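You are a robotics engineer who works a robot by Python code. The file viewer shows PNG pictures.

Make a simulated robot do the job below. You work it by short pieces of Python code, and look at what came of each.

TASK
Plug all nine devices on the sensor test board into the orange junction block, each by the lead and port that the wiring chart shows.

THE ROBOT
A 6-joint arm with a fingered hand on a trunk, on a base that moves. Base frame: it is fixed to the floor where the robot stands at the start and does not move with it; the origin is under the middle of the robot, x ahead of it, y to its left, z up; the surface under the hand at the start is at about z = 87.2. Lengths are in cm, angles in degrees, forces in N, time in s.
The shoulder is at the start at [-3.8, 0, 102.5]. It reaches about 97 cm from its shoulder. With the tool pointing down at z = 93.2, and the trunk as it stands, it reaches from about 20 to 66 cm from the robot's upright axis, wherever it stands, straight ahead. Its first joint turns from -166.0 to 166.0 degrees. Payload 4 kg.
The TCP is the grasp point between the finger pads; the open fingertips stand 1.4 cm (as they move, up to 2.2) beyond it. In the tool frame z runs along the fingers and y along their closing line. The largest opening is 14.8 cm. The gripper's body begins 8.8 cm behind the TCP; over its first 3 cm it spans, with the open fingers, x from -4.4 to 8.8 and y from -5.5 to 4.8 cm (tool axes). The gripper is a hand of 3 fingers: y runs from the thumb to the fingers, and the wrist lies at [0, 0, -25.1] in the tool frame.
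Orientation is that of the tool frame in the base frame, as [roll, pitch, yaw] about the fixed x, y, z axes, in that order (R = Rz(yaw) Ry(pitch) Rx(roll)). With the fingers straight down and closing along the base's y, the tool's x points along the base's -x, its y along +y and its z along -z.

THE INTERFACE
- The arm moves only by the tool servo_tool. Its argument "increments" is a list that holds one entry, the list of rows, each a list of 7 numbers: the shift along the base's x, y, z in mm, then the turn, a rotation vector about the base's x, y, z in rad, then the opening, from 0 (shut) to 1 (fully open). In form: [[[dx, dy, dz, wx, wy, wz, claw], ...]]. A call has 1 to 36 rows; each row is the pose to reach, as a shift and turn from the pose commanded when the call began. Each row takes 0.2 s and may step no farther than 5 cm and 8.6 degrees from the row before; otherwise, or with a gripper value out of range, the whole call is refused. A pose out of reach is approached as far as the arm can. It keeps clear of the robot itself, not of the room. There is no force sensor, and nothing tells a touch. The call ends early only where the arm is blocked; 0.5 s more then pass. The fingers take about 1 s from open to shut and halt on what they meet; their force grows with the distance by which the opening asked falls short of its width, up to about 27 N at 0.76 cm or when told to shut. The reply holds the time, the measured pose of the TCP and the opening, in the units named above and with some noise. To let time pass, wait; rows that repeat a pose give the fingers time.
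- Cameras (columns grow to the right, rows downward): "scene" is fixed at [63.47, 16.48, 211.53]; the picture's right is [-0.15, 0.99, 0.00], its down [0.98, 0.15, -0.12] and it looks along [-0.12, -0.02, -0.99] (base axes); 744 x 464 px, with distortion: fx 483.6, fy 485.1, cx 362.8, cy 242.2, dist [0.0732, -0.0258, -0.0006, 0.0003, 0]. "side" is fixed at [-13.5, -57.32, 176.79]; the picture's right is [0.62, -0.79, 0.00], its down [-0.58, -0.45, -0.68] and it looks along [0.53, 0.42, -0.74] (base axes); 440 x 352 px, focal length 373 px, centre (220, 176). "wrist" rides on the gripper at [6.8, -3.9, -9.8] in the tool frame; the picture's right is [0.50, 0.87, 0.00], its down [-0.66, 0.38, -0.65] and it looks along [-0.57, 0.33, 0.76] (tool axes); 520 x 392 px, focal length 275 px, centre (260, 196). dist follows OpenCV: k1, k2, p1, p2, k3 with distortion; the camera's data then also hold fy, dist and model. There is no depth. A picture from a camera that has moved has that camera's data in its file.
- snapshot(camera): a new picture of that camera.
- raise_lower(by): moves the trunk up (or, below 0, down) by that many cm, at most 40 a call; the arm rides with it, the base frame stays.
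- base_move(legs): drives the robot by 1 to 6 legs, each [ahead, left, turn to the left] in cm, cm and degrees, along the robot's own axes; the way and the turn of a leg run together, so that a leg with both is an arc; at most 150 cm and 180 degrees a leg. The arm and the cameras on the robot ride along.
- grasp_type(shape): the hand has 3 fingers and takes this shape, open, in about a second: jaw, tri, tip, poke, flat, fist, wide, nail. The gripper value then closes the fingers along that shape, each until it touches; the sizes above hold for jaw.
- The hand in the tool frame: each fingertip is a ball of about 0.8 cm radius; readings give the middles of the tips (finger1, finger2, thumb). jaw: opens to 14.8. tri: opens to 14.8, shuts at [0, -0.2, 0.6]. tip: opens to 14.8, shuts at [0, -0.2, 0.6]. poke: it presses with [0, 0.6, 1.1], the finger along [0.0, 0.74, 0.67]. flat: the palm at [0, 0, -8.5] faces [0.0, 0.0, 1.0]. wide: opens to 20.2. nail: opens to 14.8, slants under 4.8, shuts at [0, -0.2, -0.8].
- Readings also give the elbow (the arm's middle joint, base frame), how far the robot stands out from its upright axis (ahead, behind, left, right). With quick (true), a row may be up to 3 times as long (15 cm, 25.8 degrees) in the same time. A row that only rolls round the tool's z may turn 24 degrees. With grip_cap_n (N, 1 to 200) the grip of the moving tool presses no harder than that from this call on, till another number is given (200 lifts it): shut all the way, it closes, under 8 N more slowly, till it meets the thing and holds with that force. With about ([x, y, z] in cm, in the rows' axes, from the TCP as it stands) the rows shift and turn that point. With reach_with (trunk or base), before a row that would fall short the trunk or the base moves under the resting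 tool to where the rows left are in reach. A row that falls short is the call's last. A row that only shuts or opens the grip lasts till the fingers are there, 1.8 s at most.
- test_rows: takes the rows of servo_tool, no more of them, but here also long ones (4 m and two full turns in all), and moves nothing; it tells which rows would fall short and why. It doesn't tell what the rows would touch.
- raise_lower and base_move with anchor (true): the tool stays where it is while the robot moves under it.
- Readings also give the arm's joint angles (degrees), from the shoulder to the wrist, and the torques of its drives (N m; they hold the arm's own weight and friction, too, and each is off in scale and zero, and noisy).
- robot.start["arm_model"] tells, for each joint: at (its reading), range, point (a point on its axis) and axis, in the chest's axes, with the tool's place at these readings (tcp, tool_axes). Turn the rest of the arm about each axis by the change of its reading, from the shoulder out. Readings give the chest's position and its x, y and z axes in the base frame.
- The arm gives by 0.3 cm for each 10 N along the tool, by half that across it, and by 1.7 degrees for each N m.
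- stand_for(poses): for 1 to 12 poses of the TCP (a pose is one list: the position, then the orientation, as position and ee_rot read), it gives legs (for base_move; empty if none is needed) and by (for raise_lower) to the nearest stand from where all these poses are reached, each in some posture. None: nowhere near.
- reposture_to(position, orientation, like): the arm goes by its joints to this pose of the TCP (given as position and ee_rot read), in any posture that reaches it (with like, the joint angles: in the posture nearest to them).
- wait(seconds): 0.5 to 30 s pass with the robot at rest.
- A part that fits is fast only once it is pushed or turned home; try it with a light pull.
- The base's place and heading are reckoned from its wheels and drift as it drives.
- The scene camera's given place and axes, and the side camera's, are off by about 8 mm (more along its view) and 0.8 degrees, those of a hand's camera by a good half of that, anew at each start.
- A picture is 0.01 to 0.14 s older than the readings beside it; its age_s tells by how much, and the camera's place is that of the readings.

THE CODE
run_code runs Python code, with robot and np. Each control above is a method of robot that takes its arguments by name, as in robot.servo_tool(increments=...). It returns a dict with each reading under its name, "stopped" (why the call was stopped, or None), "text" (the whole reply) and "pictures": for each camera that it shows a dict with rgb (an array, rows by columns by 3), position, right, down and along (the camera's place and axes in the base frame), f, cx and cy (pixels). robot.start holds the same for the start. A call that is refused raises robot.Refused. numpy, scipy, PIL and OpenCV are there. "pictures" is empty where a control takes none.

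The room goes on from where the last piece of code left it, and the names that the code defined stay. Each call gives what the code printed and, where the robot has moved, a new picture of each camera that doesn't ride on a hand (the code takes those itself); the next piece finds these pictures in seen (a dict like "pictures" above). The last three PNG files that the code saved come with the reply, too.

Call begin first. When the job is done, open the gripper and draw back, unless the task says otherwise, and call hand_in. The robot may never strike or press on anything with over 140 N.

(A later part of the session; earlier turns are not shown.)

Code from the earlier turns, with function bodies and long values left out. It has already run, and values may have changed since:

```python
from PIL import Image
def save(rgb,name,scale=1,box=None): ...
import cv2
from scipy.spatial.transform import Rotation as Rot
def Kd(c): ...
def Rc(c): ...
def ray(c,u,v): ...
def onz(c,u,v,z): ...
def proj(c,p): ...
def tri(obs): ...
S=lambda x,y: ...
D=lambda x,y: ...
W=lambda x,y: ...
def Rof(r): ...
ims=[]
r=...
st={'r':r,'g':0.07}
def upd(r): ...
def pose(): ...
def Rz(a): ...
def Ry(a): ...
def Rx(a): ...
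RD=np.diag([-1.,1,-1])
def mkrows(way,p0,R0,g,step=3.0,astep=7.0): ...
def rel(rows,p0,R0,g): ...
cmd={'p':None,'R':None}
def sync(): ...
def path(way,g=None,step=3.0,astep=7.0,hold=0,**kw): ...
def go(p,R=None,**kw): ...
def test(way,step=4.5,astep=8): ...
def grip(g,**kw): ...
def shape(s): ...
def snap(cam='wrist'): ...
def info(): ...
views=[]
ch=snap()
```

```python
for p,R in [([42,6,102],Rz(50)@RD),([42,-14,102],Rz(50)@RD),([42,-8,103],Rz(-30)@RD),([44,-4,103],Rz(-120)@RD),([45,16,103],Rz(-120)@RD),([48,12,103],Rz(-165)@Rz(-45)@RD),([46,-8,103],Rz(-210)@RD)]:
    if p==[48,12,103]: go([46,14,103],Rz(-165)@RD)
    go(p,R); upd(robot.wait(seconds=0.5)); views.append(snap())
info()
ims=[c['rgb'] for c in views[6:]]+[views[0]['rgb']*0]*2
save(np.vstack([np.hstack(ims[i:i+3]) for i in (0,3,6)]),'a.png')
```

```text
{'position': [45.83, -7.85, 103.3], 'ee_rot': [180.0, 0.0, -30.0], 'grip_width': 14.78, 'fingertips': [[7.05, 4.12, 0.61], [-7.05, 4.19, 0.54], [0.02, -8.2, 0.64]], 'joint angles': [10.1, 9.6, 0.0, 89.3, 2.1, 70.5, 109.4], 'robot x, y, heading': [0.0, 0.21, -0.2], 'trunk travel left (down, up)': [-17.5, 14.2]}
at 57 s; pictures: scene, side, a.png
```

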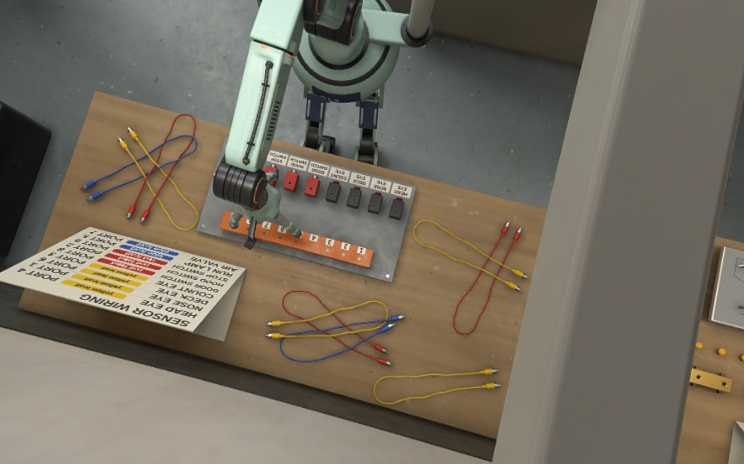

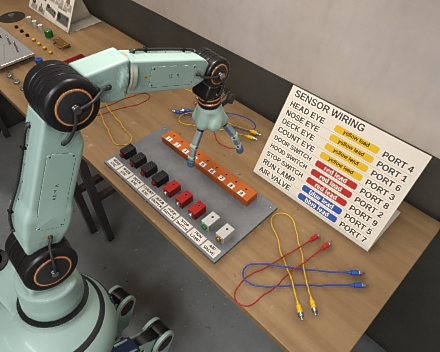

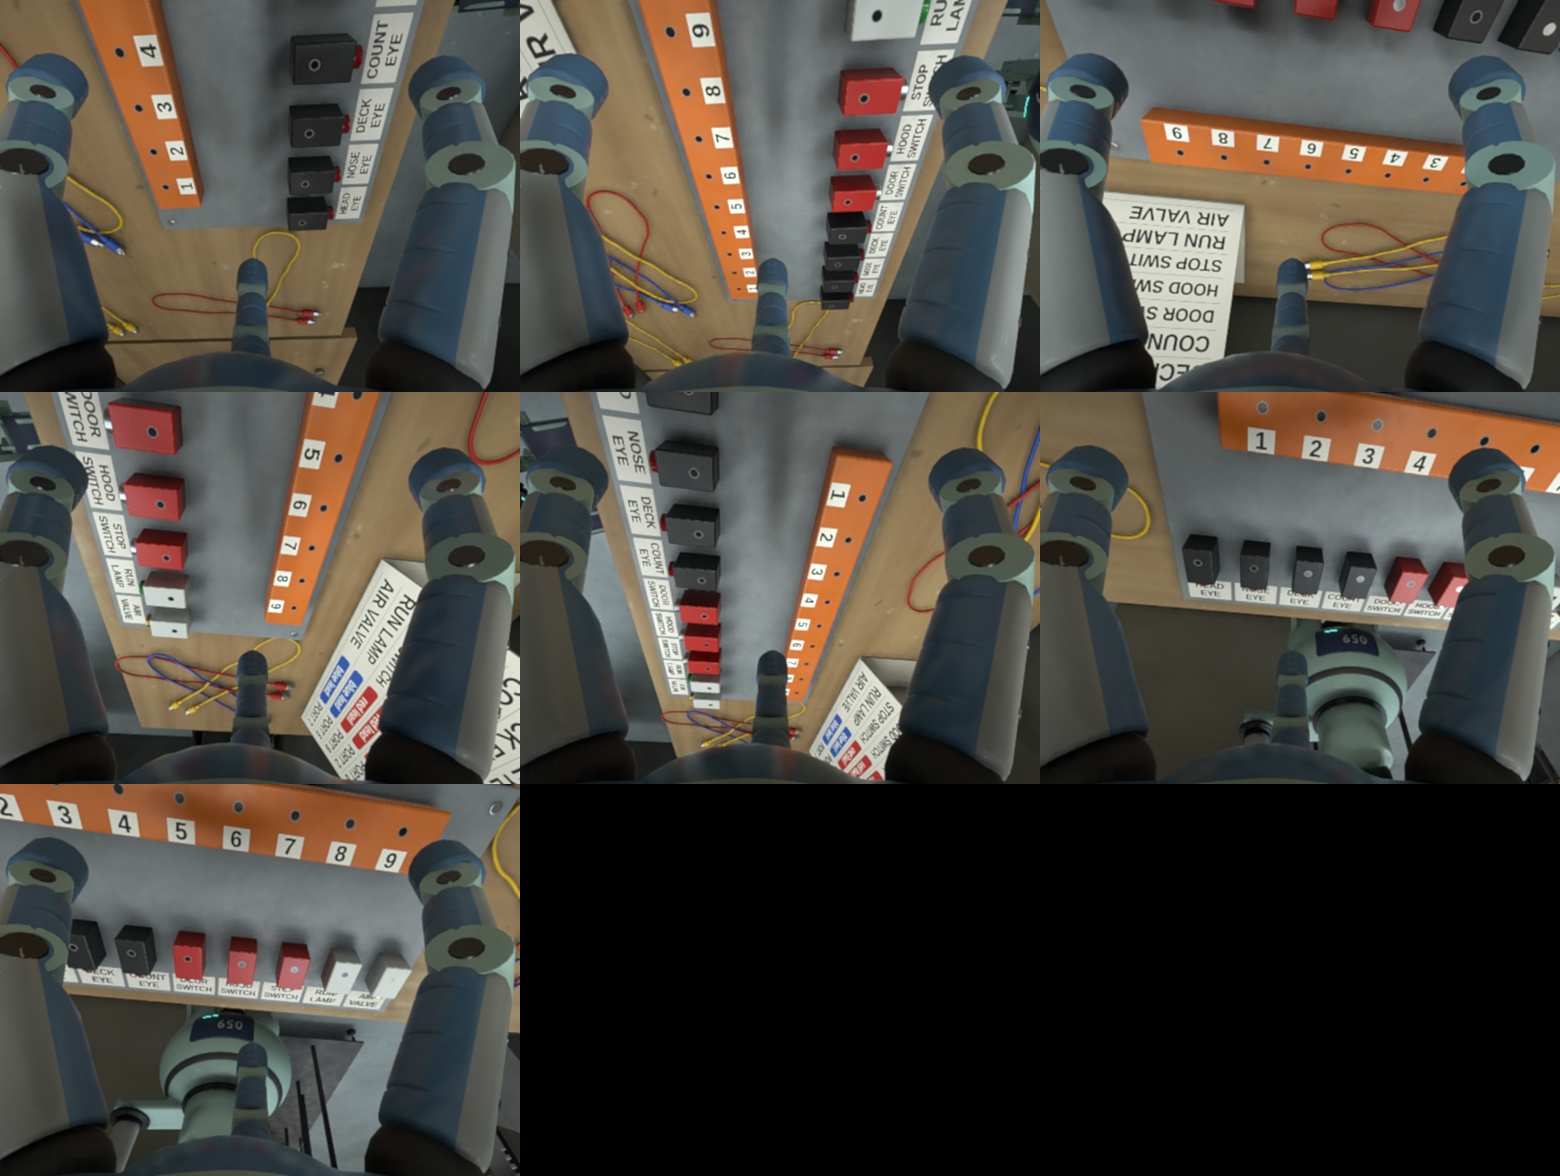

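```python
from scipy.optimize import least_squares
man={
0:(2,0,0,dict(p5=(215,298),p4=(301,307),p3=(385,315),p2=(467,324),p1=(547,332),HEAD=(769,32))),
1:(2,0,0,dict(p8=(194,269),p7=(284,279),p6=(372,288),p5=(457,297),p4=(539,305),p3=(619,314),p2=(697,322),p1=(773,330))),
2:(2,0,0,dict(p9=(395,257),p8=(483,267),p7=(568,277),p6=(650,286),p5=(730,295),p4=(808,304))),
4:(2,0,0,dict(AIR=(319,235),RUN=(434,250),STOP=(547,265),HOOD=(657,280),DOOR=(767,294),p9=(421,497),p8=(492,505),p7=(562,513),p6=(630,520),p5=(699,528),p4=(766,535))),
5:(2,0,0,dict(HOOD=(174,238),DOOR=(291,253),COUNT=(406,268),DECK=(518,283),NOSE=(629,298),HEAD=(737,312),p6=(223,492),p5=(295,500),p4=(367,508),p3=(438,516),p1=(577,531))),
6:(1,0,0,dict(p4=(119,52),p3=(138,107),p2=(153,151),p1=(165,187),COUNT=(314,65),DECK=(309,133),NOSE=(306,183),HEAD=(303,220))),
7:(1,520,0,dict(p9=(670,32),p8=(686,92),p7=(699,138),p6=(708,176),RUN=(877,16),STOP=(864,98),HOOD=(854,157),DOOR=(847,201))),
9:(1,0,392,dict(DOOR=(152,432),HOOD=(160,504),STOP=(166,557),RUN=(171,598),AIR=(174,631),p5=(338,458),p6=(324,508),p7=(311,548),p8=(301,581),p9=(293,609))),
10:(1,520,392,dict(NOSE=(694,472),DECK=(699,534),COUNT=(702,580),p1=(862,498),p2=(848,541),p3=(837,576))),
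11:(1,1040,392,dict(p1=(1262,407),p2=(1321,416),p3=(1377,425),p4=(1431,433),p5=(1484,441),HEAD=(1198,562),NOSE=(1253,570),DECK=(1307,575),COUNT=(1360,579),DOOR=(1411,584))),
12:(1,0,784,dict(p5=(179,798),p6=(238,807),p7=(294,816),p8=(349,824),p9=(403,832),DOOR=(187,959),HOOD=(240,964),STOP=(292,969),RUN=(344,974)))}
obs=[]
for i,(s,ox,oy,d) in man.items():
    for n,(u,v) in d.items(): obs.append([i,n,(u-ox+.5)/s-.5,(v-oy+.5)/s-.5])
for c in views[:3]+views[6:9]:
    print(c['tR'].T@(c['position']-c['tp']), Rot.from_matrix(c['tR'].T@Rc(c)).as_rotvec(degrees=True))
names=[f'p{i}' for i in range(1,10)]+'HEAD NOSE DECK COUNT DOOR HOOD STOP RUN AIR'.split()
def corr(c,x):
    c=dict(c);R=Rc(c)
    c['position']=np.array(c['position'])+R@x[:3]
    R=R@Rot.from_rotvec(x[3:6]).as_matrix()
    c['right'],c['down'],c['along']=R.T
    if len(x)>6: c['f']=c['f']*(1+x[6])
    return c
def ba(obs,usef=False):
    X0=np.array([tri([(views[i],u,v) for i,m,u,v in obs if m==n])[0] for n in names])
    def f(z):
        x=z[:7].copy()
        if not usef: x[6]=0
        X=z[7:].reshape(-1,3);cs={i:corr(views[i],x) for i in set(o[0] for o in obs)}
        return np.concatenate([proj(cs[i],X[names.index(n)])-[u,v] for i,n,u,v in obs]+[z[:7]*0.01])
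    s=least_squares(f,np.r_[np.zeros(7),X0.ravel()],loss='soft_l1',f_scale=0.7)
    return s.x[:7],s.x[7:].reshape(-1,3),f(s.x)[:-7].reshape(-1,2)
for uf in (False,True):
    x,X,res=ba(obs,uf)
    print(x[:3],np.degrees(x[3:6]),x[6],res.std())
    for i in man: print(i,res[[o[0]==i for o in obs]].mean(0),res[[o[0]==i for o in obs]].std(0))
    print(X)
```

```text
[ 6.93 -3.85 -9.75] [-36.86 -21.41  57.37]
[ 6.86 -3.92 -9.63] [-37.01 -21.31  57.19]
[ 6.87 -3.92 -9.58] [-37.04 -21.33  57.29]
[ 6.82 -3.98 -9.58] [-37.08 -21.29  57.37]
[ 6.66 -3.79 -9.53] [-36.85 -21.42  57.37]
[ 6.79 -3.91 -9.67] [-37.09 -21.26  57.37]
[ 0.52  0.52 -0.64] [-0.01  0.19 -0.14] 1.1585994297023972e-19 0.6360480751084745
0 [-0.01  0.  ] [0.51 0.44]
1 [-0.3 -0.5] [0.28 0.48]
2 [0.25 0.16] [0.24 0.16]
4 [ 0.2  -0.37] [0.19 0.31]
5 [-0.53  0.41] [0.39 0.28]
6 [0.6 0.6] [0.57 0.71]
7 [-0.24  0.66] [0.47 0.58]
9 [-0.19 -0.08] [0.46 0.39]
10 [-0.19 -0.34] [0.28 0.58]
11 [-0.25 -0.48] [0.44 0.69]
12 [ 1.13 -0.15] [0.68 0.45]
[[ 52.78  14.15  90.32]
 [ 52.26   9.91  90.38]
 [ 51.73   5.75  90.39]
 [ 51.22   1.59  90.32]
 [ 50.69  -2.52  90.38]
 [ 50.18  -6.69  90.29]
 [ 49.6  -10.83  90.4 ]
 [ 49.08 -15.    90.4 ]
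 [ 48.53 -19.18  90.41]
 [ 39.27  21.93  90.24]
 [ 38.54  16.27  90.27]
 [ 37.87  10.57  90.32]
 [ 37.18   4.9   90.32]
 [ 36.48  -0.73  90.29]
 [ 35.77  -6.4   90.22]
 [ 35.04 -12.04  90.21]
 [ 34.36 -17.68  90.28]
 [ 33.67 -23.32  90.49]]
[ 0.52  0.54 -0.59] [ 0.02  0.2  -0.14] -0.002358478787300272 0.6352431183437185
0 [0. 0.] [0.51 0.46]
1 [-0.3  -0.49] [0.28 0.48]
2 [0.25 0.17] [0.23 0.15]
4 [ 0.21 -0.37] [0.2 0.3]
5 [-0.52  0.41] [0.38 0.28]
6 [0.61 0.61] [0.59 0.72]
7 [-0.23  0.65] [0.45 0.59]
9 [-0.2  -0.07] [0.47 0.37]
10 [-0.21 -0.33] [0.27 0.56]
11 [-0.25 -0.47] [0.44 0.68]
12 [ 1.12 -0.16] [0.68 0.46]
[[ 52.78  14.15  90.34]
 [ 52.26   9.91  90.39]
 [ 51.72   5.75  90.4 ]
 [ 51.21   1.6   90.34]
 [ 50.68  -2.52  90.39]
 [ 50.18  -6.69  90.31]
 [ 49.6  -10.83  90.41]
 [ 49.07 -15.    90.41]
 [ 48.53 -19.18  90.43]
 [ 39.28  21.93  90.25]
 [ 38.54  16.27  90.29]
 [ 37.87  10.57  90.32]
 [ 37.18   4.91  90.33]
 [ 36.49  -0.73  90.3 ]
 [ 35.77  -6.4   90.23]
 [ 35.04 -12.04  90.22]
 [ 34.36 -17.67  90.3 ]
 [ 33.67 -23.32  90.5 ]]
at 57 s; pictures: none, as the robot has not moved
```

```python
XC=x[:6].copy(); x,X,res=ba(obs,False); XC=x[:6].copy()
def S_(cam='wrist'):
    c=snap(cam); return corr(c,XC) if cam=='wrist' else c
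go([44,-12,106],Rz(-150)@RD)
go([38,-36,104],Rz(-120)@RD); upd(robot.wait(seconds=0.5))
a=[snap() for i in range(4)]
for c in a: print(c['position'],Rot.from_matrix(Rc(c)).as_rotvec(degrees=True))
g1=corr(a[-1],XC)
go([33,-50,94],Rz(-170)@RD); upd(robot.wait(seconds=0.5))
g2=S_()
info()
save(g1['rgb'],'v0.png',2);save(g2['rgb'],'v1.png',2.5)
```

```text
[ 38.08 -28.1  113.78] [139.29   0.05   0.24]
[ 38.08 -28.1  113.78] [139.29   0.05   0.24]
[ 38.08 -28.1  113.78] [139.29   0.05   0.24]
[ 38.08 -28.1  113.78] [139.29   0.05   0.24]
{'position': [33.19, -50.17, 93.92], 'ee_rot': [179.8, -0.2, 10.0], 'grip_width': 14.78, 'fingertips': [[7.05, 4.12, 0.61], [-7.05, 4.19, 0.54], [0.02, -8.2, 0.64]], 'joint angles': [56.6, 36.9, 0.0, 66.8, 9.6, 70.3, 20.7], 'robot x, y, heading': [0.0, 0.21, -0.2], 'trunk travel left (down, up)': [-17.5, 14.2]}
at 65 s; pictures: scene, side, v0.png, v1.png
```

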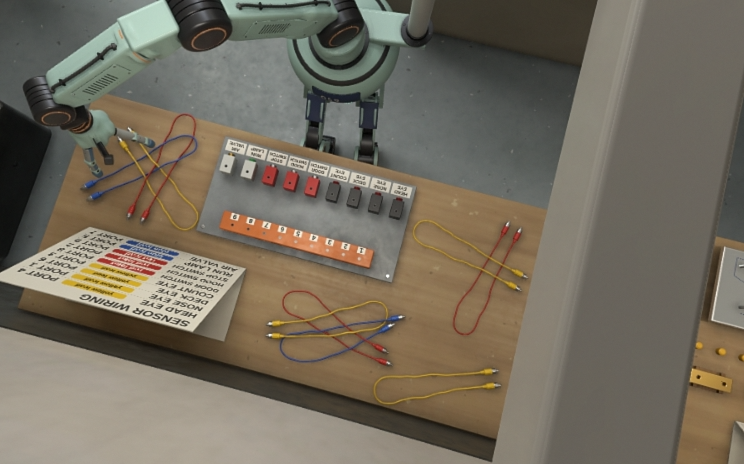

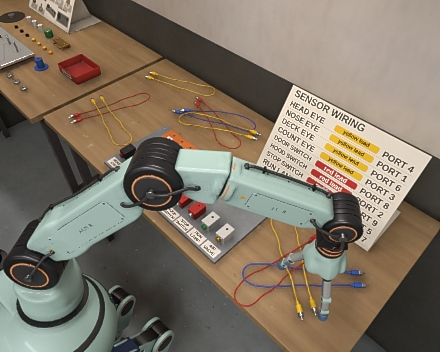

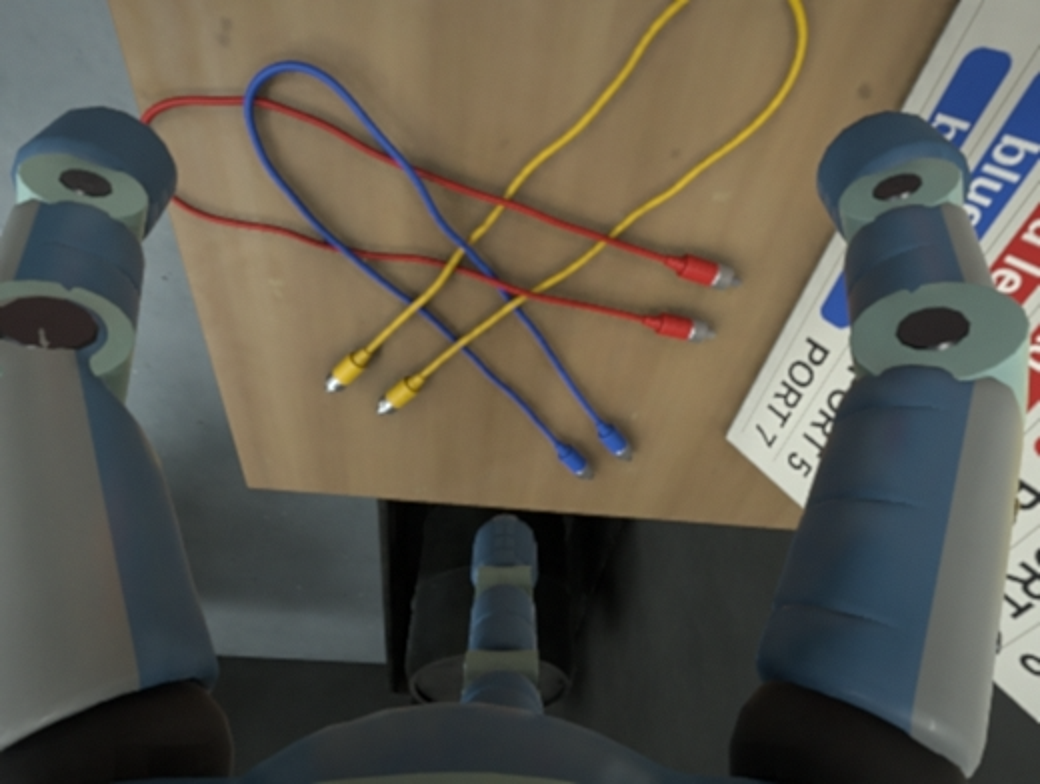

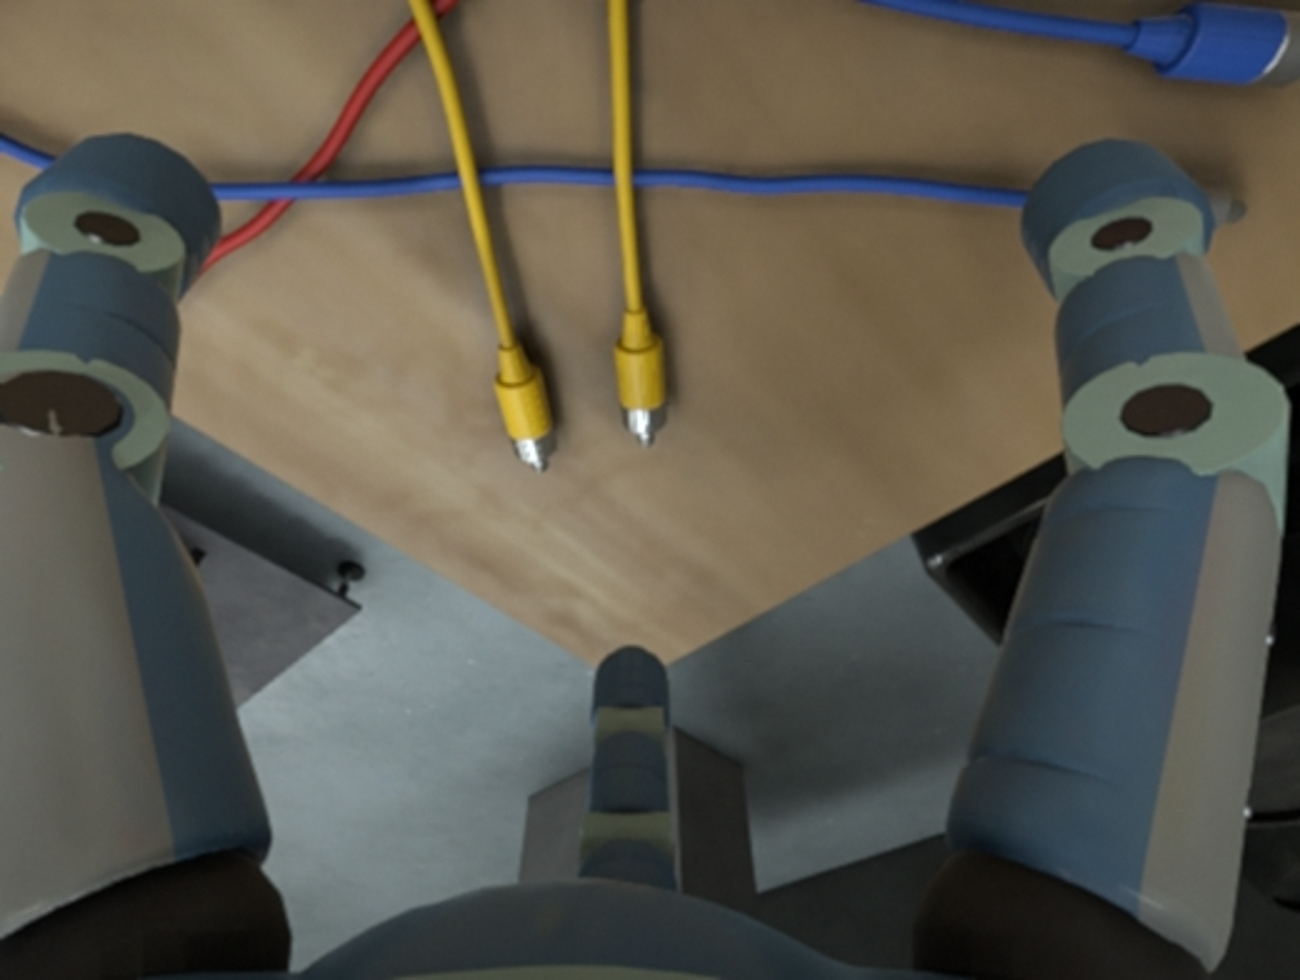

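```python
def rect(c,cen,z,size=10,ppc=60,yaw=0):
    # top-down view: image up=+x, left=+y (robot's view)
    n=int(size*ppc); t=(np.arange(n)-(n-1)/2)/ppc
    A,B=np.meshgrid(t,t)
    Q=np.stack([-B,-A,0*A],-1).reshape(-1,3)@Rz(yaw).T+[cen[0],cen[1],z]
    q=(Q-c['position'])@Rc(c)
    if 'dist' in c: uv=proj(c,Q)
    else: uv=q[:,:2]/q[:,2:]*c['f']+[c['cx'],c['cy']]
    uv[q[:,2]<0]=-100
    uv=uv.reshape(n,n,2).astype(np.float32)
    return cv2.remap(np.ascontiguousarray(c['rgb']),uv[...,0],uv[...,1],cv2.INTER_CUBIC)
go([30.5,-52,92],Rz(-80)@RD); upd(robot.wait(seconds=0.5)); g3=S_()
go([30.5,-51,90.5],Rot.from_rotvec(np.radians(25)*np.array([0.766,0.643,0])).as_matrix()@Rz(-80)@RD) if False else None
save(g3['rgb'],'v0.png',6,(150,80,370,260))
save(np.hstack([rect(c,[30,-51.5],87.2,10,50) for c in (g1,g2,g3)]),'v1.png')
```

```text
at 68 s; pictures: scene, side, v0.png, v1.png
```

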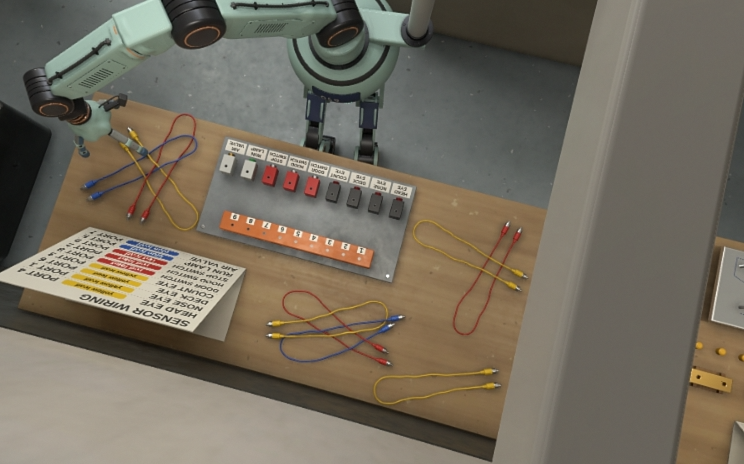

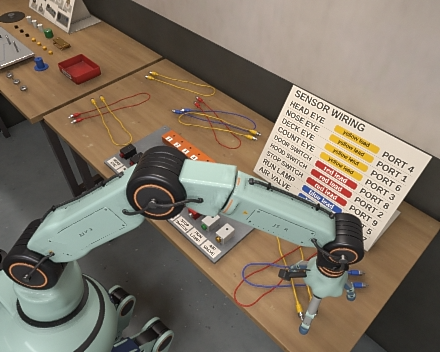

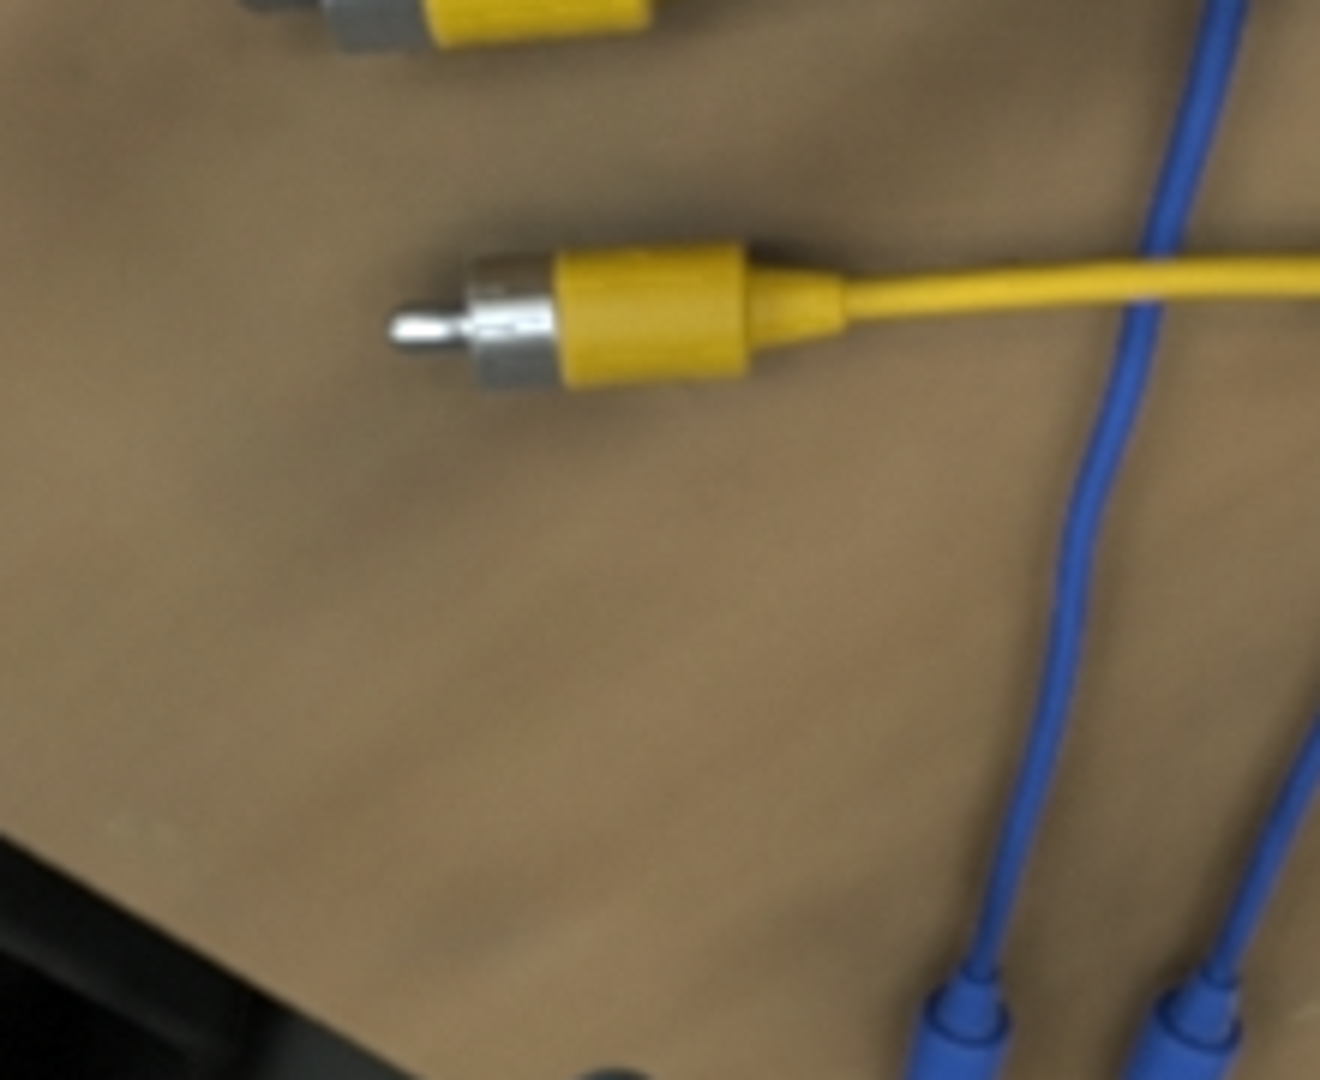

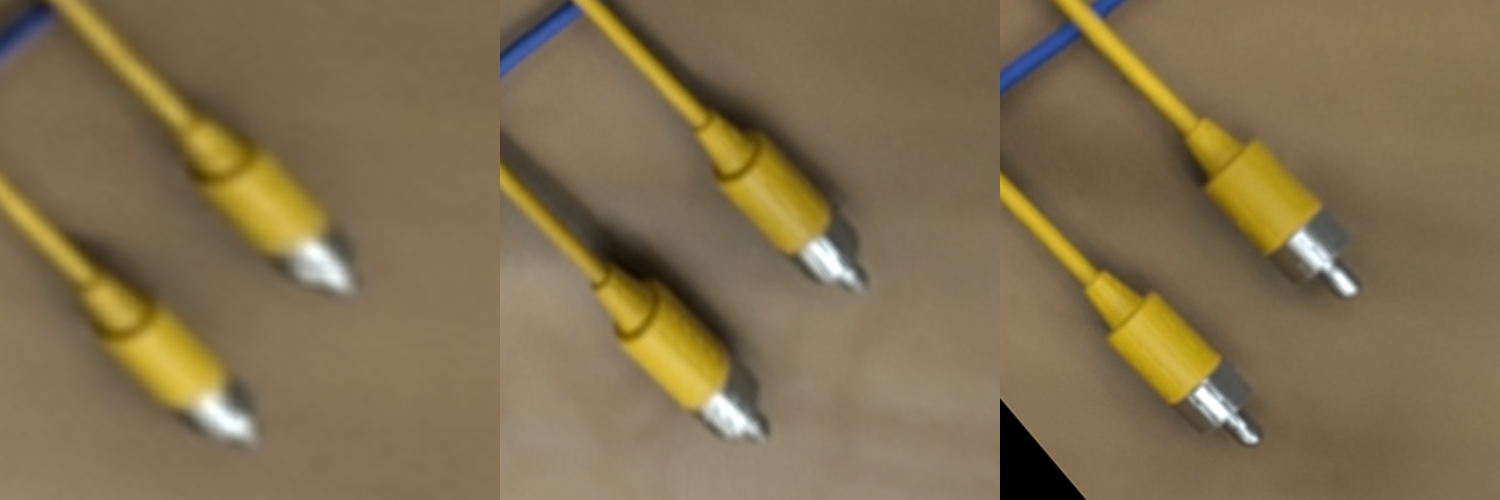

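```python
C3=lambda x,y:(g3,(x+.5)/6-.5+150,(y+.5)/6-.5+80)
C2=lambda x,y:(g2,(x+.5)/2.5-.5,(y+.5)/2.5-.5)
C1=lambda x,y:(g1,(x+.5)/2-.5,(y+.5)/2-.5)
print(tri([C3(390,332),C2(645,441),C1(379,411)]))
print(tri([C3(845,304),C2(636,316),C1(425,372)]))
for xx,yy in [(390,332),(468,326),(557,320),(747,310),(845,304)]: print(onz(*C3(xx,yy),87.2))
print(np.linalg.norm(g3['position']-onz(*C3(650,315),87.2)))
# board screws
V=lambda i,x,y,s=2:(corr(views[i],XC),(x+.5)/s-.5,(y+.5)/s-.5)
print('screwL',tri([V(0,672,346),V(5,686,544),V(6,172,222,1)]))
print('screwR',tri([V(2,247,249),V(4,300,486),V(9,293,634-392,1)]))
# camera in tool frame
upd(robot.wait(seconds=0.5))
c=S_(); CT={'position':c['tR'].T@(c['position']-c['tp']),'f':c['f'],'cx':c['cx'],'cy':c['cy']}
CT['right'],CT['down'],CT['along']=(c['tR'].T@Rc(c)).T
print(CT)
grip(0.07); c=S_(); ft=np.array(st['r']['fingertips']);print(ft)
im=cv2.resize(c['rgb'],None,fx=3,fy=3,interpolation=cv2.INTER_CUBIC)
for p in ft:
    u=proj(CT,p);d=np.linalg.norm(p-CT['position'])
    cv2.circle(im,tuple(int(round((a+.5)*3-.5)) for a in u),int(3*275*0.8/d),(255,0,0),1)
save(im,'v0.png')
```

```text
(array([ 29.17, -53.76,  86.84]), [array([-0.15, -0.77]), array([-0.13, -0.42]), array([0.11, 0.49])])
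(array([ 32.53, -50.56,  86.82]), [array([-1.64, -0.21]), array([-0.91, -4.88]), array([-0.85,  1.82])])
[ 29.13 -53.61  87.2 ]
[ 29.69 -53.04  87.2 ]
[ 30.35 -52.4   87.2 ]
[ 31.74 -51.08  87.2 ]
[ 32.46 -50.39  87.2 ]
17.183125984031232
screwL (array([55.99, 22.08, 87.2 ]), [array([0.09, 0.19]), array([0.1 , 0.66]), array([ 0.7 , -0.56])])
screwR (array([ 49.55, -27.56,  87.51]), [array([ 0.19, -0.1 ]), array([ 0.14, -0.49]), array([0.41, 0.4 ])])
{'position': array([  7.16,  -3.6 , -10.41]), 'f': 275.3, 'cx': 260.0, 'cy': 196.0, 'right': array([ 0.51,  0.86, -0.  ]), 'down': array([-0.65,  0.38, -0.66]), 'along': array([-0.56,  0.33,  0.76])}
[[ 1.12  0.58  0.5 ]
 [-1.13  0.65  0.6 ]
 [ 0.01 -1.33  0.64]]
at 72 s; pictures: scene, side, v0.png
```

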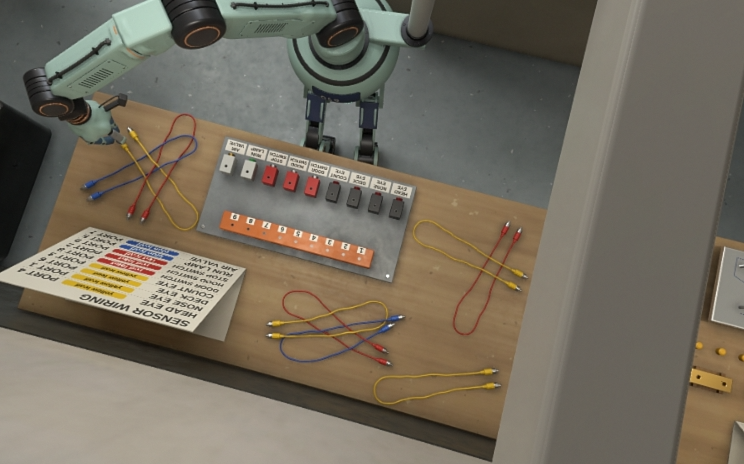

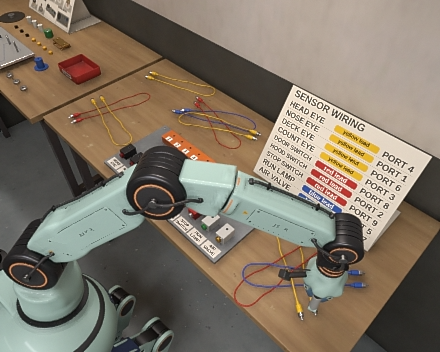

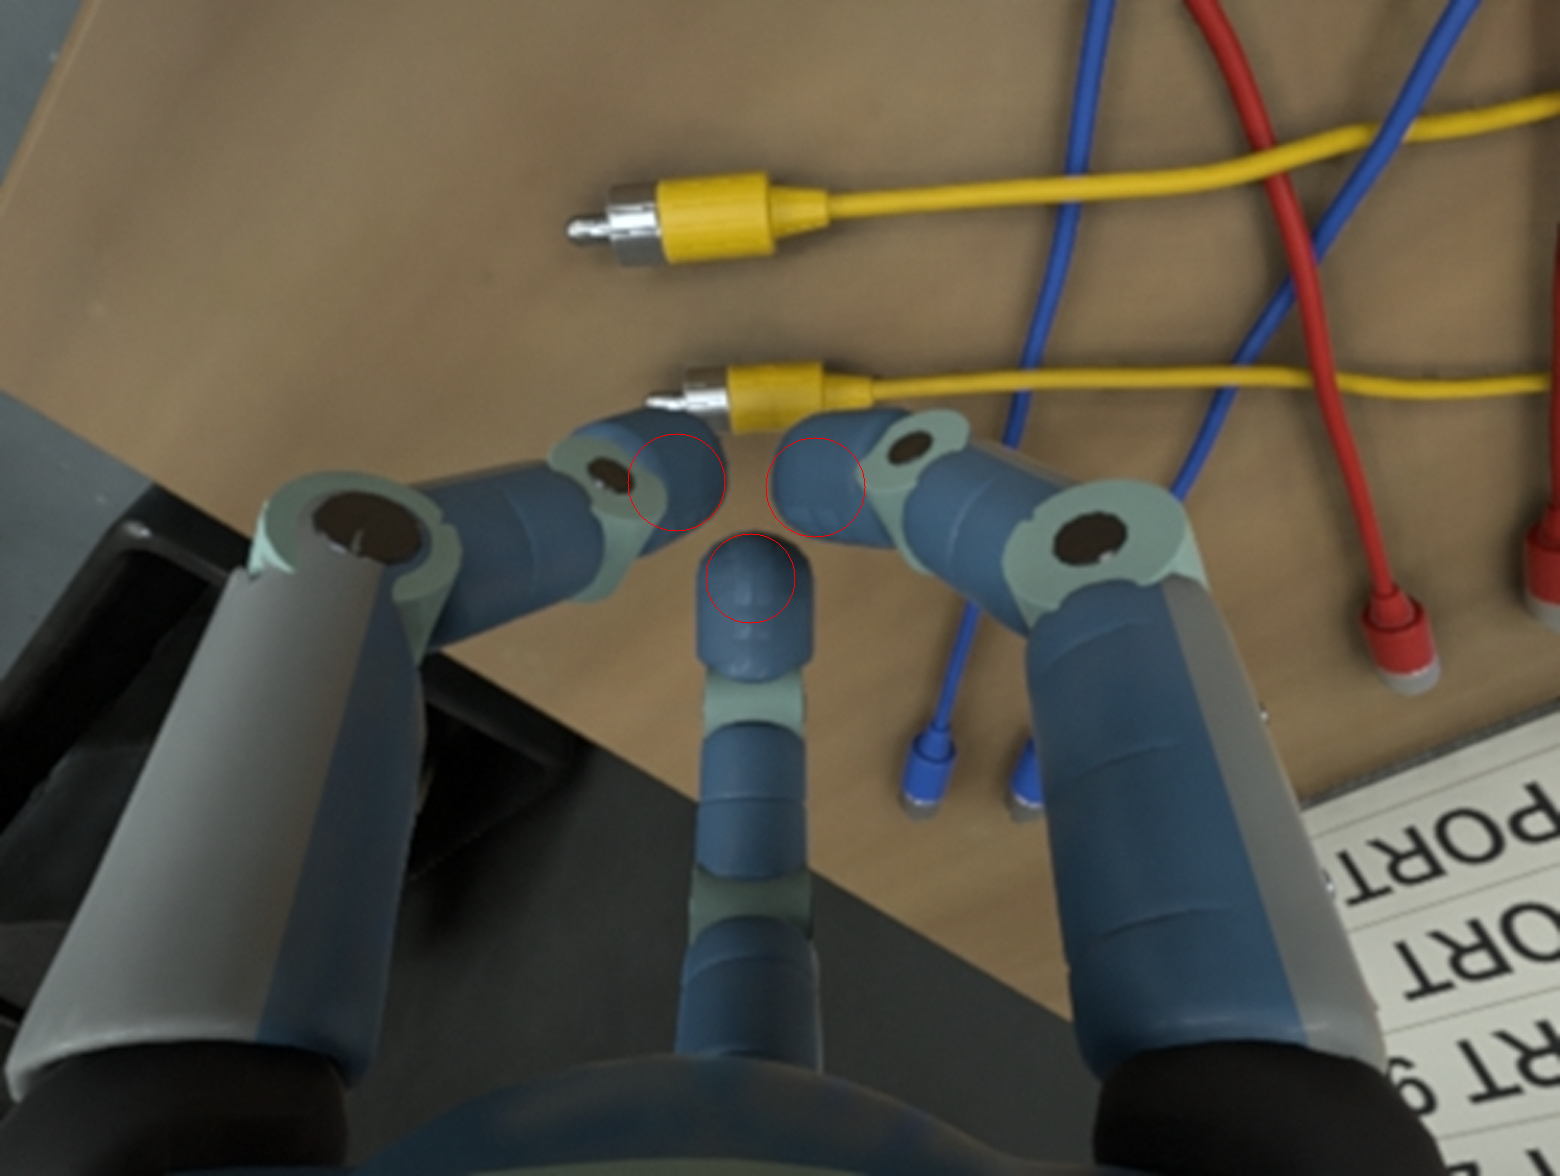

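```python
def inplane(c,u,v,n,d):
    o,r=ray(c,u,v); return o+r*(d-o@n)/(r@n)
n1=np.array([0.5,-0.866,0]);e1=np.array([0.866,0.5,0])
for (u,v,d) in [(910,448,0.85),(1090,538,1.0)]:
    p=inplane(CT,(u+.5)/3-.5,(v+.5)/3-.5,n1,d);print('f1',p@e1,p[2])
for (u,v,d) in [(610,475,0.85),(367,528,1.0)]:
    p=inplane(CT,(u+.5)/3-.5,(v+.5)/3-.5,np.array([1.,0,0]),d);print('th',-p[1],p[2])
ZT=86.15
for xx,yy in [(567,230),(610,225),(660,221),(771,213),(829,207),(645,401),(684,400),(729,400),(822,396),(873,393)]: print(onz(c,(xx+.5)/3-.5,(yy+.5)/3-.5,86.85))
def pickR(yaw,th,C='thumb'):
    # plug tip points along heading yaw; finger C rides on the tip side, tool leans back by th
    d=np.array([np.cos(np.radians(yaw)),np.sin(np.radians(yaw)),0]);t=np.radians(th)
    z=d*np.sin(t)+np.array([0,0,-np.cos(t)]); ch=d*np.cos(t)+np.array([0,0,np.sin(t)])
    y=-ch;R=np.array([np.cross(y,z),y,z]).T
    return R@Rz({'thumb':0,'f1':-120,'f2':120}[C])
for C in ['thumb','f1','f2']:
    R=pickR(-135,40,C); print(C,R@np.array([[0,-1,0],[.866,.5,0],[-.866,.5,0]]).T)
    print(test([([31,-52,92],R),([31,-52,88],R)]))
```

```text
f1 3.0497151499657766 -0.9334107970663794
f1 4.599661258243136 -4.064911669139745
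th 2.503649676630346 -1.1948820742044823
th 4.629836034418409 -3.9726373167303093
[ 26.13 -51.76  86.85]
[ 26.68 -51.19  86.85]
[ 27.33 -50.55  86.85]
[ 28.76 -49.16  86.85]
[ 29.49 -48.42  86.85]
[ 29.14 -53.7   86.85]
[ 29.74 -53.16  86.85]
[ 30.46 -52.56  86.85]
[ 31.87 -51.24  86.85]
[ 32.63 -50.51  86.85]
thumb [[-0.54 -0.34  0.88]
 [-0.54  0.88 -0.34]
 [ 0.64 -0.32 -0.32]]
every row is in reach
fingertips at the last pose, as now bent (base frame): [[30.4, -51.2, 87.3], [31.9, -52.8, 87.2], [30.1, -53.0, 88.4]]
f1 [[ 0.88 -0.54 -0.34]
 [-0.34 -0.54  0.88]
 [-0.32  0.64 -0.32]]
would fall short: row 18, 19, 20, 21 (row 18: joint 6 at its end (1 is at the shoulder); short by 0.2 cm and 10.0 degrees; another posture of the arm reaches the last pose; with reach_with the robot looks for a place from which the rows are in reach)
fingertips at the last pose, as now bent (base frame): [[30.2, -53.0, 88.5], [30.4, -51.2, 87.2], [31.9, -52.8, 87.2]]
f2 [[-0.34  0.88 -0.54]
 [ 0.88 -0.34 -0.54]
 [-0.32 -0.32  0.64]]
every row is in reach
fingertips at the last pose, as now bent (base frame): [[31.9, -52.7, 87.2], [30.1, -53.0, 88.4], [30.3, -51.2, 87.2]]
at 72 s; pictures: scene, side
```

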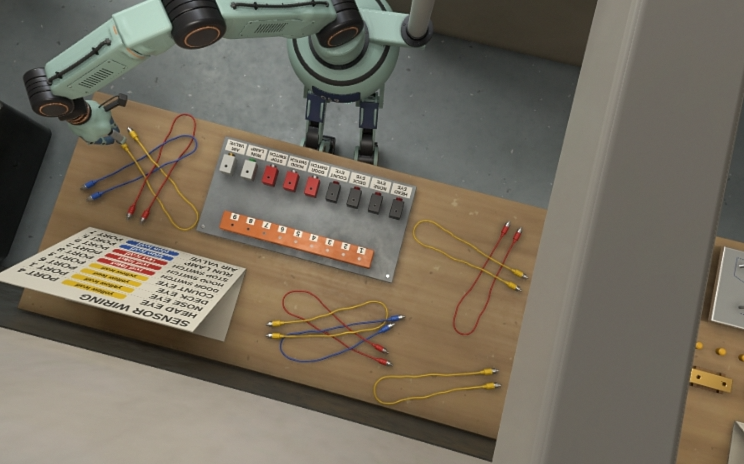

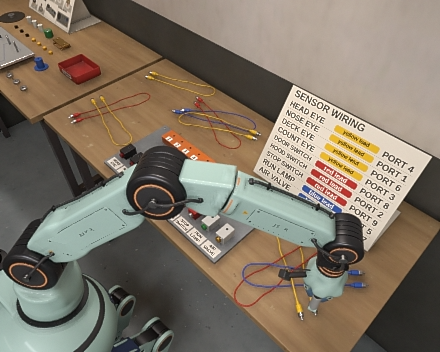

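```python
def hdg(v): return np.degrees(np.arctan2(v[1],v[0]))
def uv2(a): return np.array([np.cos(np.radians(a)),np.sin(np.radians(a)),0])
CH={'thumb':np.array([0,-1.,0]),'f1':np.array([.866,.5,0]),'f2':np.array([-.866,.5,0])}
def ABmid(C): return -0.87*CH[C]+[0,0,0.6]
def zoom(c,name=None,s=4,box=(150,70,360,240)):
    im=np.array(Image.fromarray(c['rgb']).crop(box).resize(((box[2]-box[0])*s,(box[3]-box[1])*s),Image.BICUBIC))
    if name: save(im,name)
    return im
tip=np.array([29.14,-53.7,86.85]);back=np.array([32.63,-50.51,86.85])
d=(tip-back)/np.linalg.norm(tip-back); yaw=hdg(d)
gp=tip-d*3.0; gp[2]=ZT+0.8+0.1
R=pickR(yaw,40); pt=gp-R@ABmid('thumb')
go(pt+[0,0,4],R,g=0.2)
go(pt+[0,0,1.5],R,hold=2); a=S_(); info()
go(pt+[0,0,0.3],R,hold=2,step=0.5); b=S_(); info()
save(np.hstack([zoom(a),zoom(b)]),'v0.png')
```

```text
{'position': [31.25, -51.98, 89.8], 'ee_rot': [-140.1, 0.2, 132.4], 'grip_width': 3.0, 'fingertips': [[2.05, 1.2, 0.6], [-1.95, 1.22, 0.64], [0.0, -2.33, 0.54]], 'joint angles': [42.4, 41.5, 0.0, 72.4, -35.7, 66.9, -67.7], 'robot x, y, heading': [0.0, 0.21, -0.2], 'trunk travel left (down, up)': [-17.5, 14.2]}
{'position': [31.14, -51.94, 88.44], 'ee_rot': [-140.1, 0.2, 132.4], 'grip_width': 3.0, 'fingertips': [[2.05, 1.2, 0.6], [-1.95, 1.22, 0.64], [0.0, -2.33, 0.54]], 'joint angles': [42.4, 42.3, 0.0, 72.9, -36.0, 65.8, -66.8], 'robot x, y, heading': [0.0, 0.21, -0.2], 'trunk travel left (down, up)': [-17.5, 14.2]}
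at 76 s; pictures: scene, side, v0.png
```

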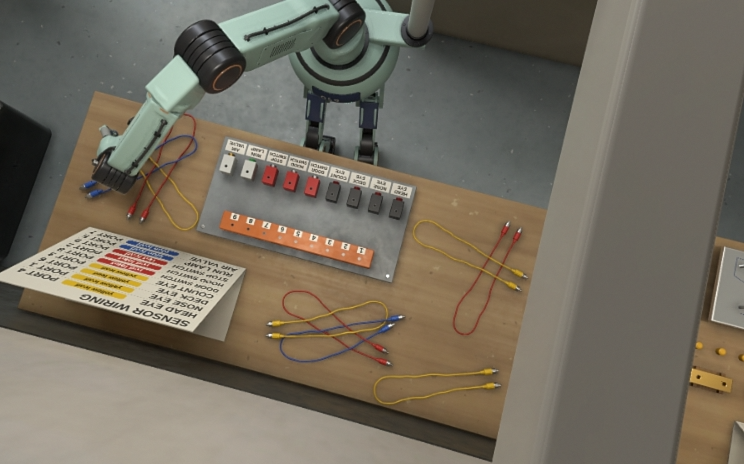

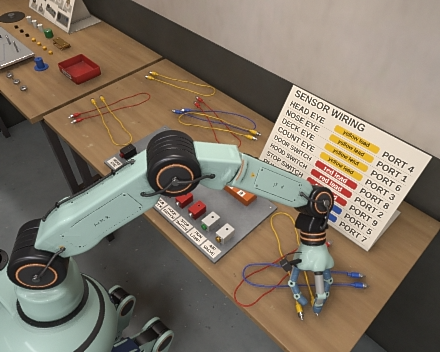

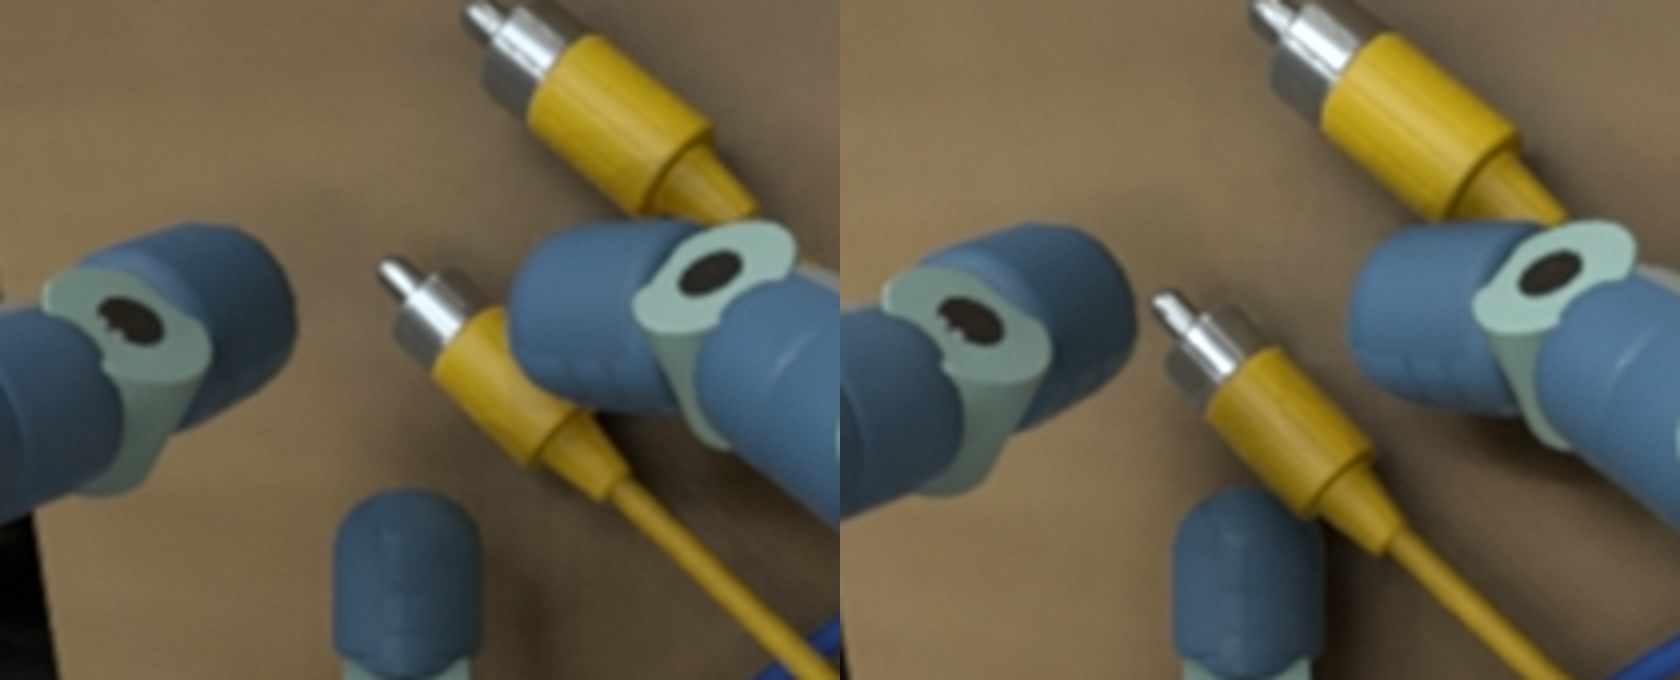

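```python
def Z(c,x,y,s=4,box=(150,70)): return (c,(x+.5)/s-.5+box[0],(y+.5)/s-.5+box[1])
print(tri([Z(a,380,260),Z(b,1155-840,291)]),onz(*Z(b,1155-840,291),86.85),onz(*Z(b,1397-840,537),86.85))
def tips():
    p,R=pose(); return p+np.array(st['r']['fingertips'])@R.T
for dz in [0.3,0.2,0.1,0,-0.1]:
    go(pt+[0,0,dz],R,hold=2)
    print(dz,pose()[0]-cmd['p'],tips()[:,2],st['r']['joint torques'],st['r']['fingertips'])
```

```text
(array([ 29.35, -51.77,  89.36]), [array([0.66, 1.4 ]), array([-0.75, -1.52])]) [ 29.44 -53.9   86.85] [ 32.88 -50.62  86.85]
0.3 [ 0.01 -0.06  0.08] [87.21 87.18 89.53] [0.46, -29.31, 0.95, -3.08, -0.83, 0.18, -0.03] [[2.05, 1.2, 0.6], [-1.95, 1.22, 0.64], [0.0, -2.33, 0.54]]
0.2 [ 0.05 -0.01  0.07] [87.1  87.07 89.42] [0.98, -29.31, 1.04, -3.05, -0.75, 0.14, -0.02] [[2.05, 1.2, 0.6], [-1.95, 1.22, 0.64], [0.0, -2.33, 0.54]]
0.1 [-0.07  0.01  0.11] [87.13 87.01 89.36] [1.28, -28.77, 1.26, -2.72, -0.79, 0.19, -0.09] [[2.02, 1.06, 0.6], [-1.95, 1.22, 0.64], [0.0, -2.33, 0.54]]
0 [ 0.02 -0.09  0.13] [87.05 86.93 89.28] [0.94, -28.79, 0.73, -2.97, -0.66, 0.19, -0.04] [[2.02, 1.06, 0.6], [-1.95, 1.22, 0.64], [0.0, -2.33, 0.54]]
-0.1 [ 0.06 -0.14  0.21] [87.04 87.05 89.26] [1.21, -28.13, 0.9, -2.53, -0.71, 0.01, -0.05] [[2.02, 1.06, 0.6], [-2.01, 1.11, 0.55], [0.0, -2.33, 0.54]]
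at 81 s; pictures: scene, side
```

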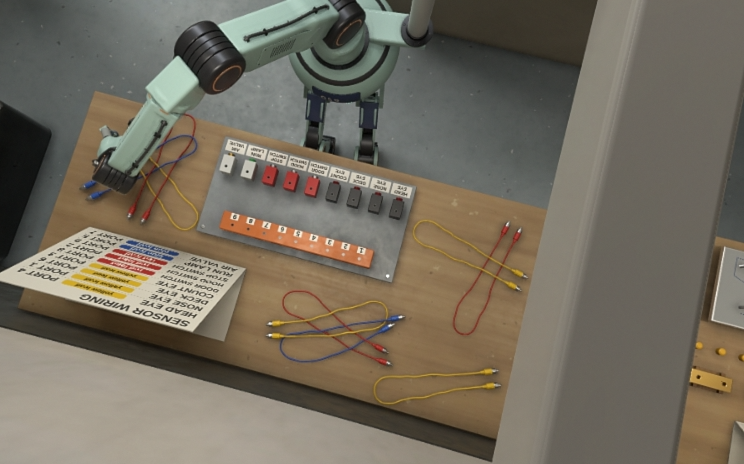

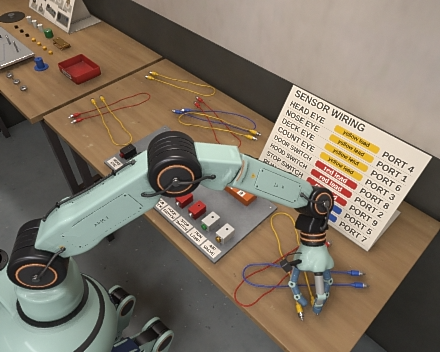

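```python
ZT=86.2
pt2=pt+[0.12,-0.12,-0.1]
go(pt2+[0,0,0.25],R);go(pt2,R,hold=1)
a=S_()
grip(0.0,grip_cap_n=10); info(); b=S_()
go(pt2+[0,0,1.5],R,step=0.5,hold=2); info(); c=S_()
go(pt2+[0,0,4],R,step=0.8,hold=2); info(); e=S_()
save(np.vstack([np.hstack([zoom(a),zoom(b)]),np.hstack([zoom(c),zoom(e)])]),'v0.png')
```

```text
{'position': [31.19, -51.98, 88.04], 'ee_rot': [-140.1, 0.1, 132.5], 'grip_width': 0.36, 'fingertips': [[1.1, 0.4, 0.46], [-1.08, 0.38, 0.5], [0.05, -0.5, 0.49]], 'joint angles': [42.2, 42.9, 0.0, 72.4, -36.1, 65.8, -66.6], 'robot x, y, heading': [0.0, 0.21, -0.2], 'trunk travel left (down, up)': [-17.5, 14.2]}
{'position': [31.31, -52.0, 89.5], 'ee_rot': [-140.1, 0.1, 132.5], 'grip_width': 0.45, 'fingertips': [[1.0, 0.46, 0.5], [-1.0, 0.28, 0.48], [0.01, -0.32, 0.32]], 'joint angles': [42.4, 41.8, 0.0, 71.9, -35.6, 67.0, -67.8], 'robot x, y, heading': [0.0, 0.21, -0.2], 'trunk travel left (down, up)': [-17.5, 14.2]}
{'position': [31.34, -52.13, 92.05], 'ee_rot': [-140.1, 0.1, 132.5], 'grip_width': 0.46, 'fingertips': [[1.0, 0.46, 0.5], [-1.0, 0.28, 0.48], [0.01, -0.32, 0.32]], 'joint angles': [42.7, 40.0, 0.0, 71.0, -35.0, 69.0, -69.7], 'robot x, y, heading': [0.0, 0.21, -0.2], 'trunk travel left (down, up)': [-17.5, 14.2]}
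at 88 s; pictures: scene, side, v0.png
```

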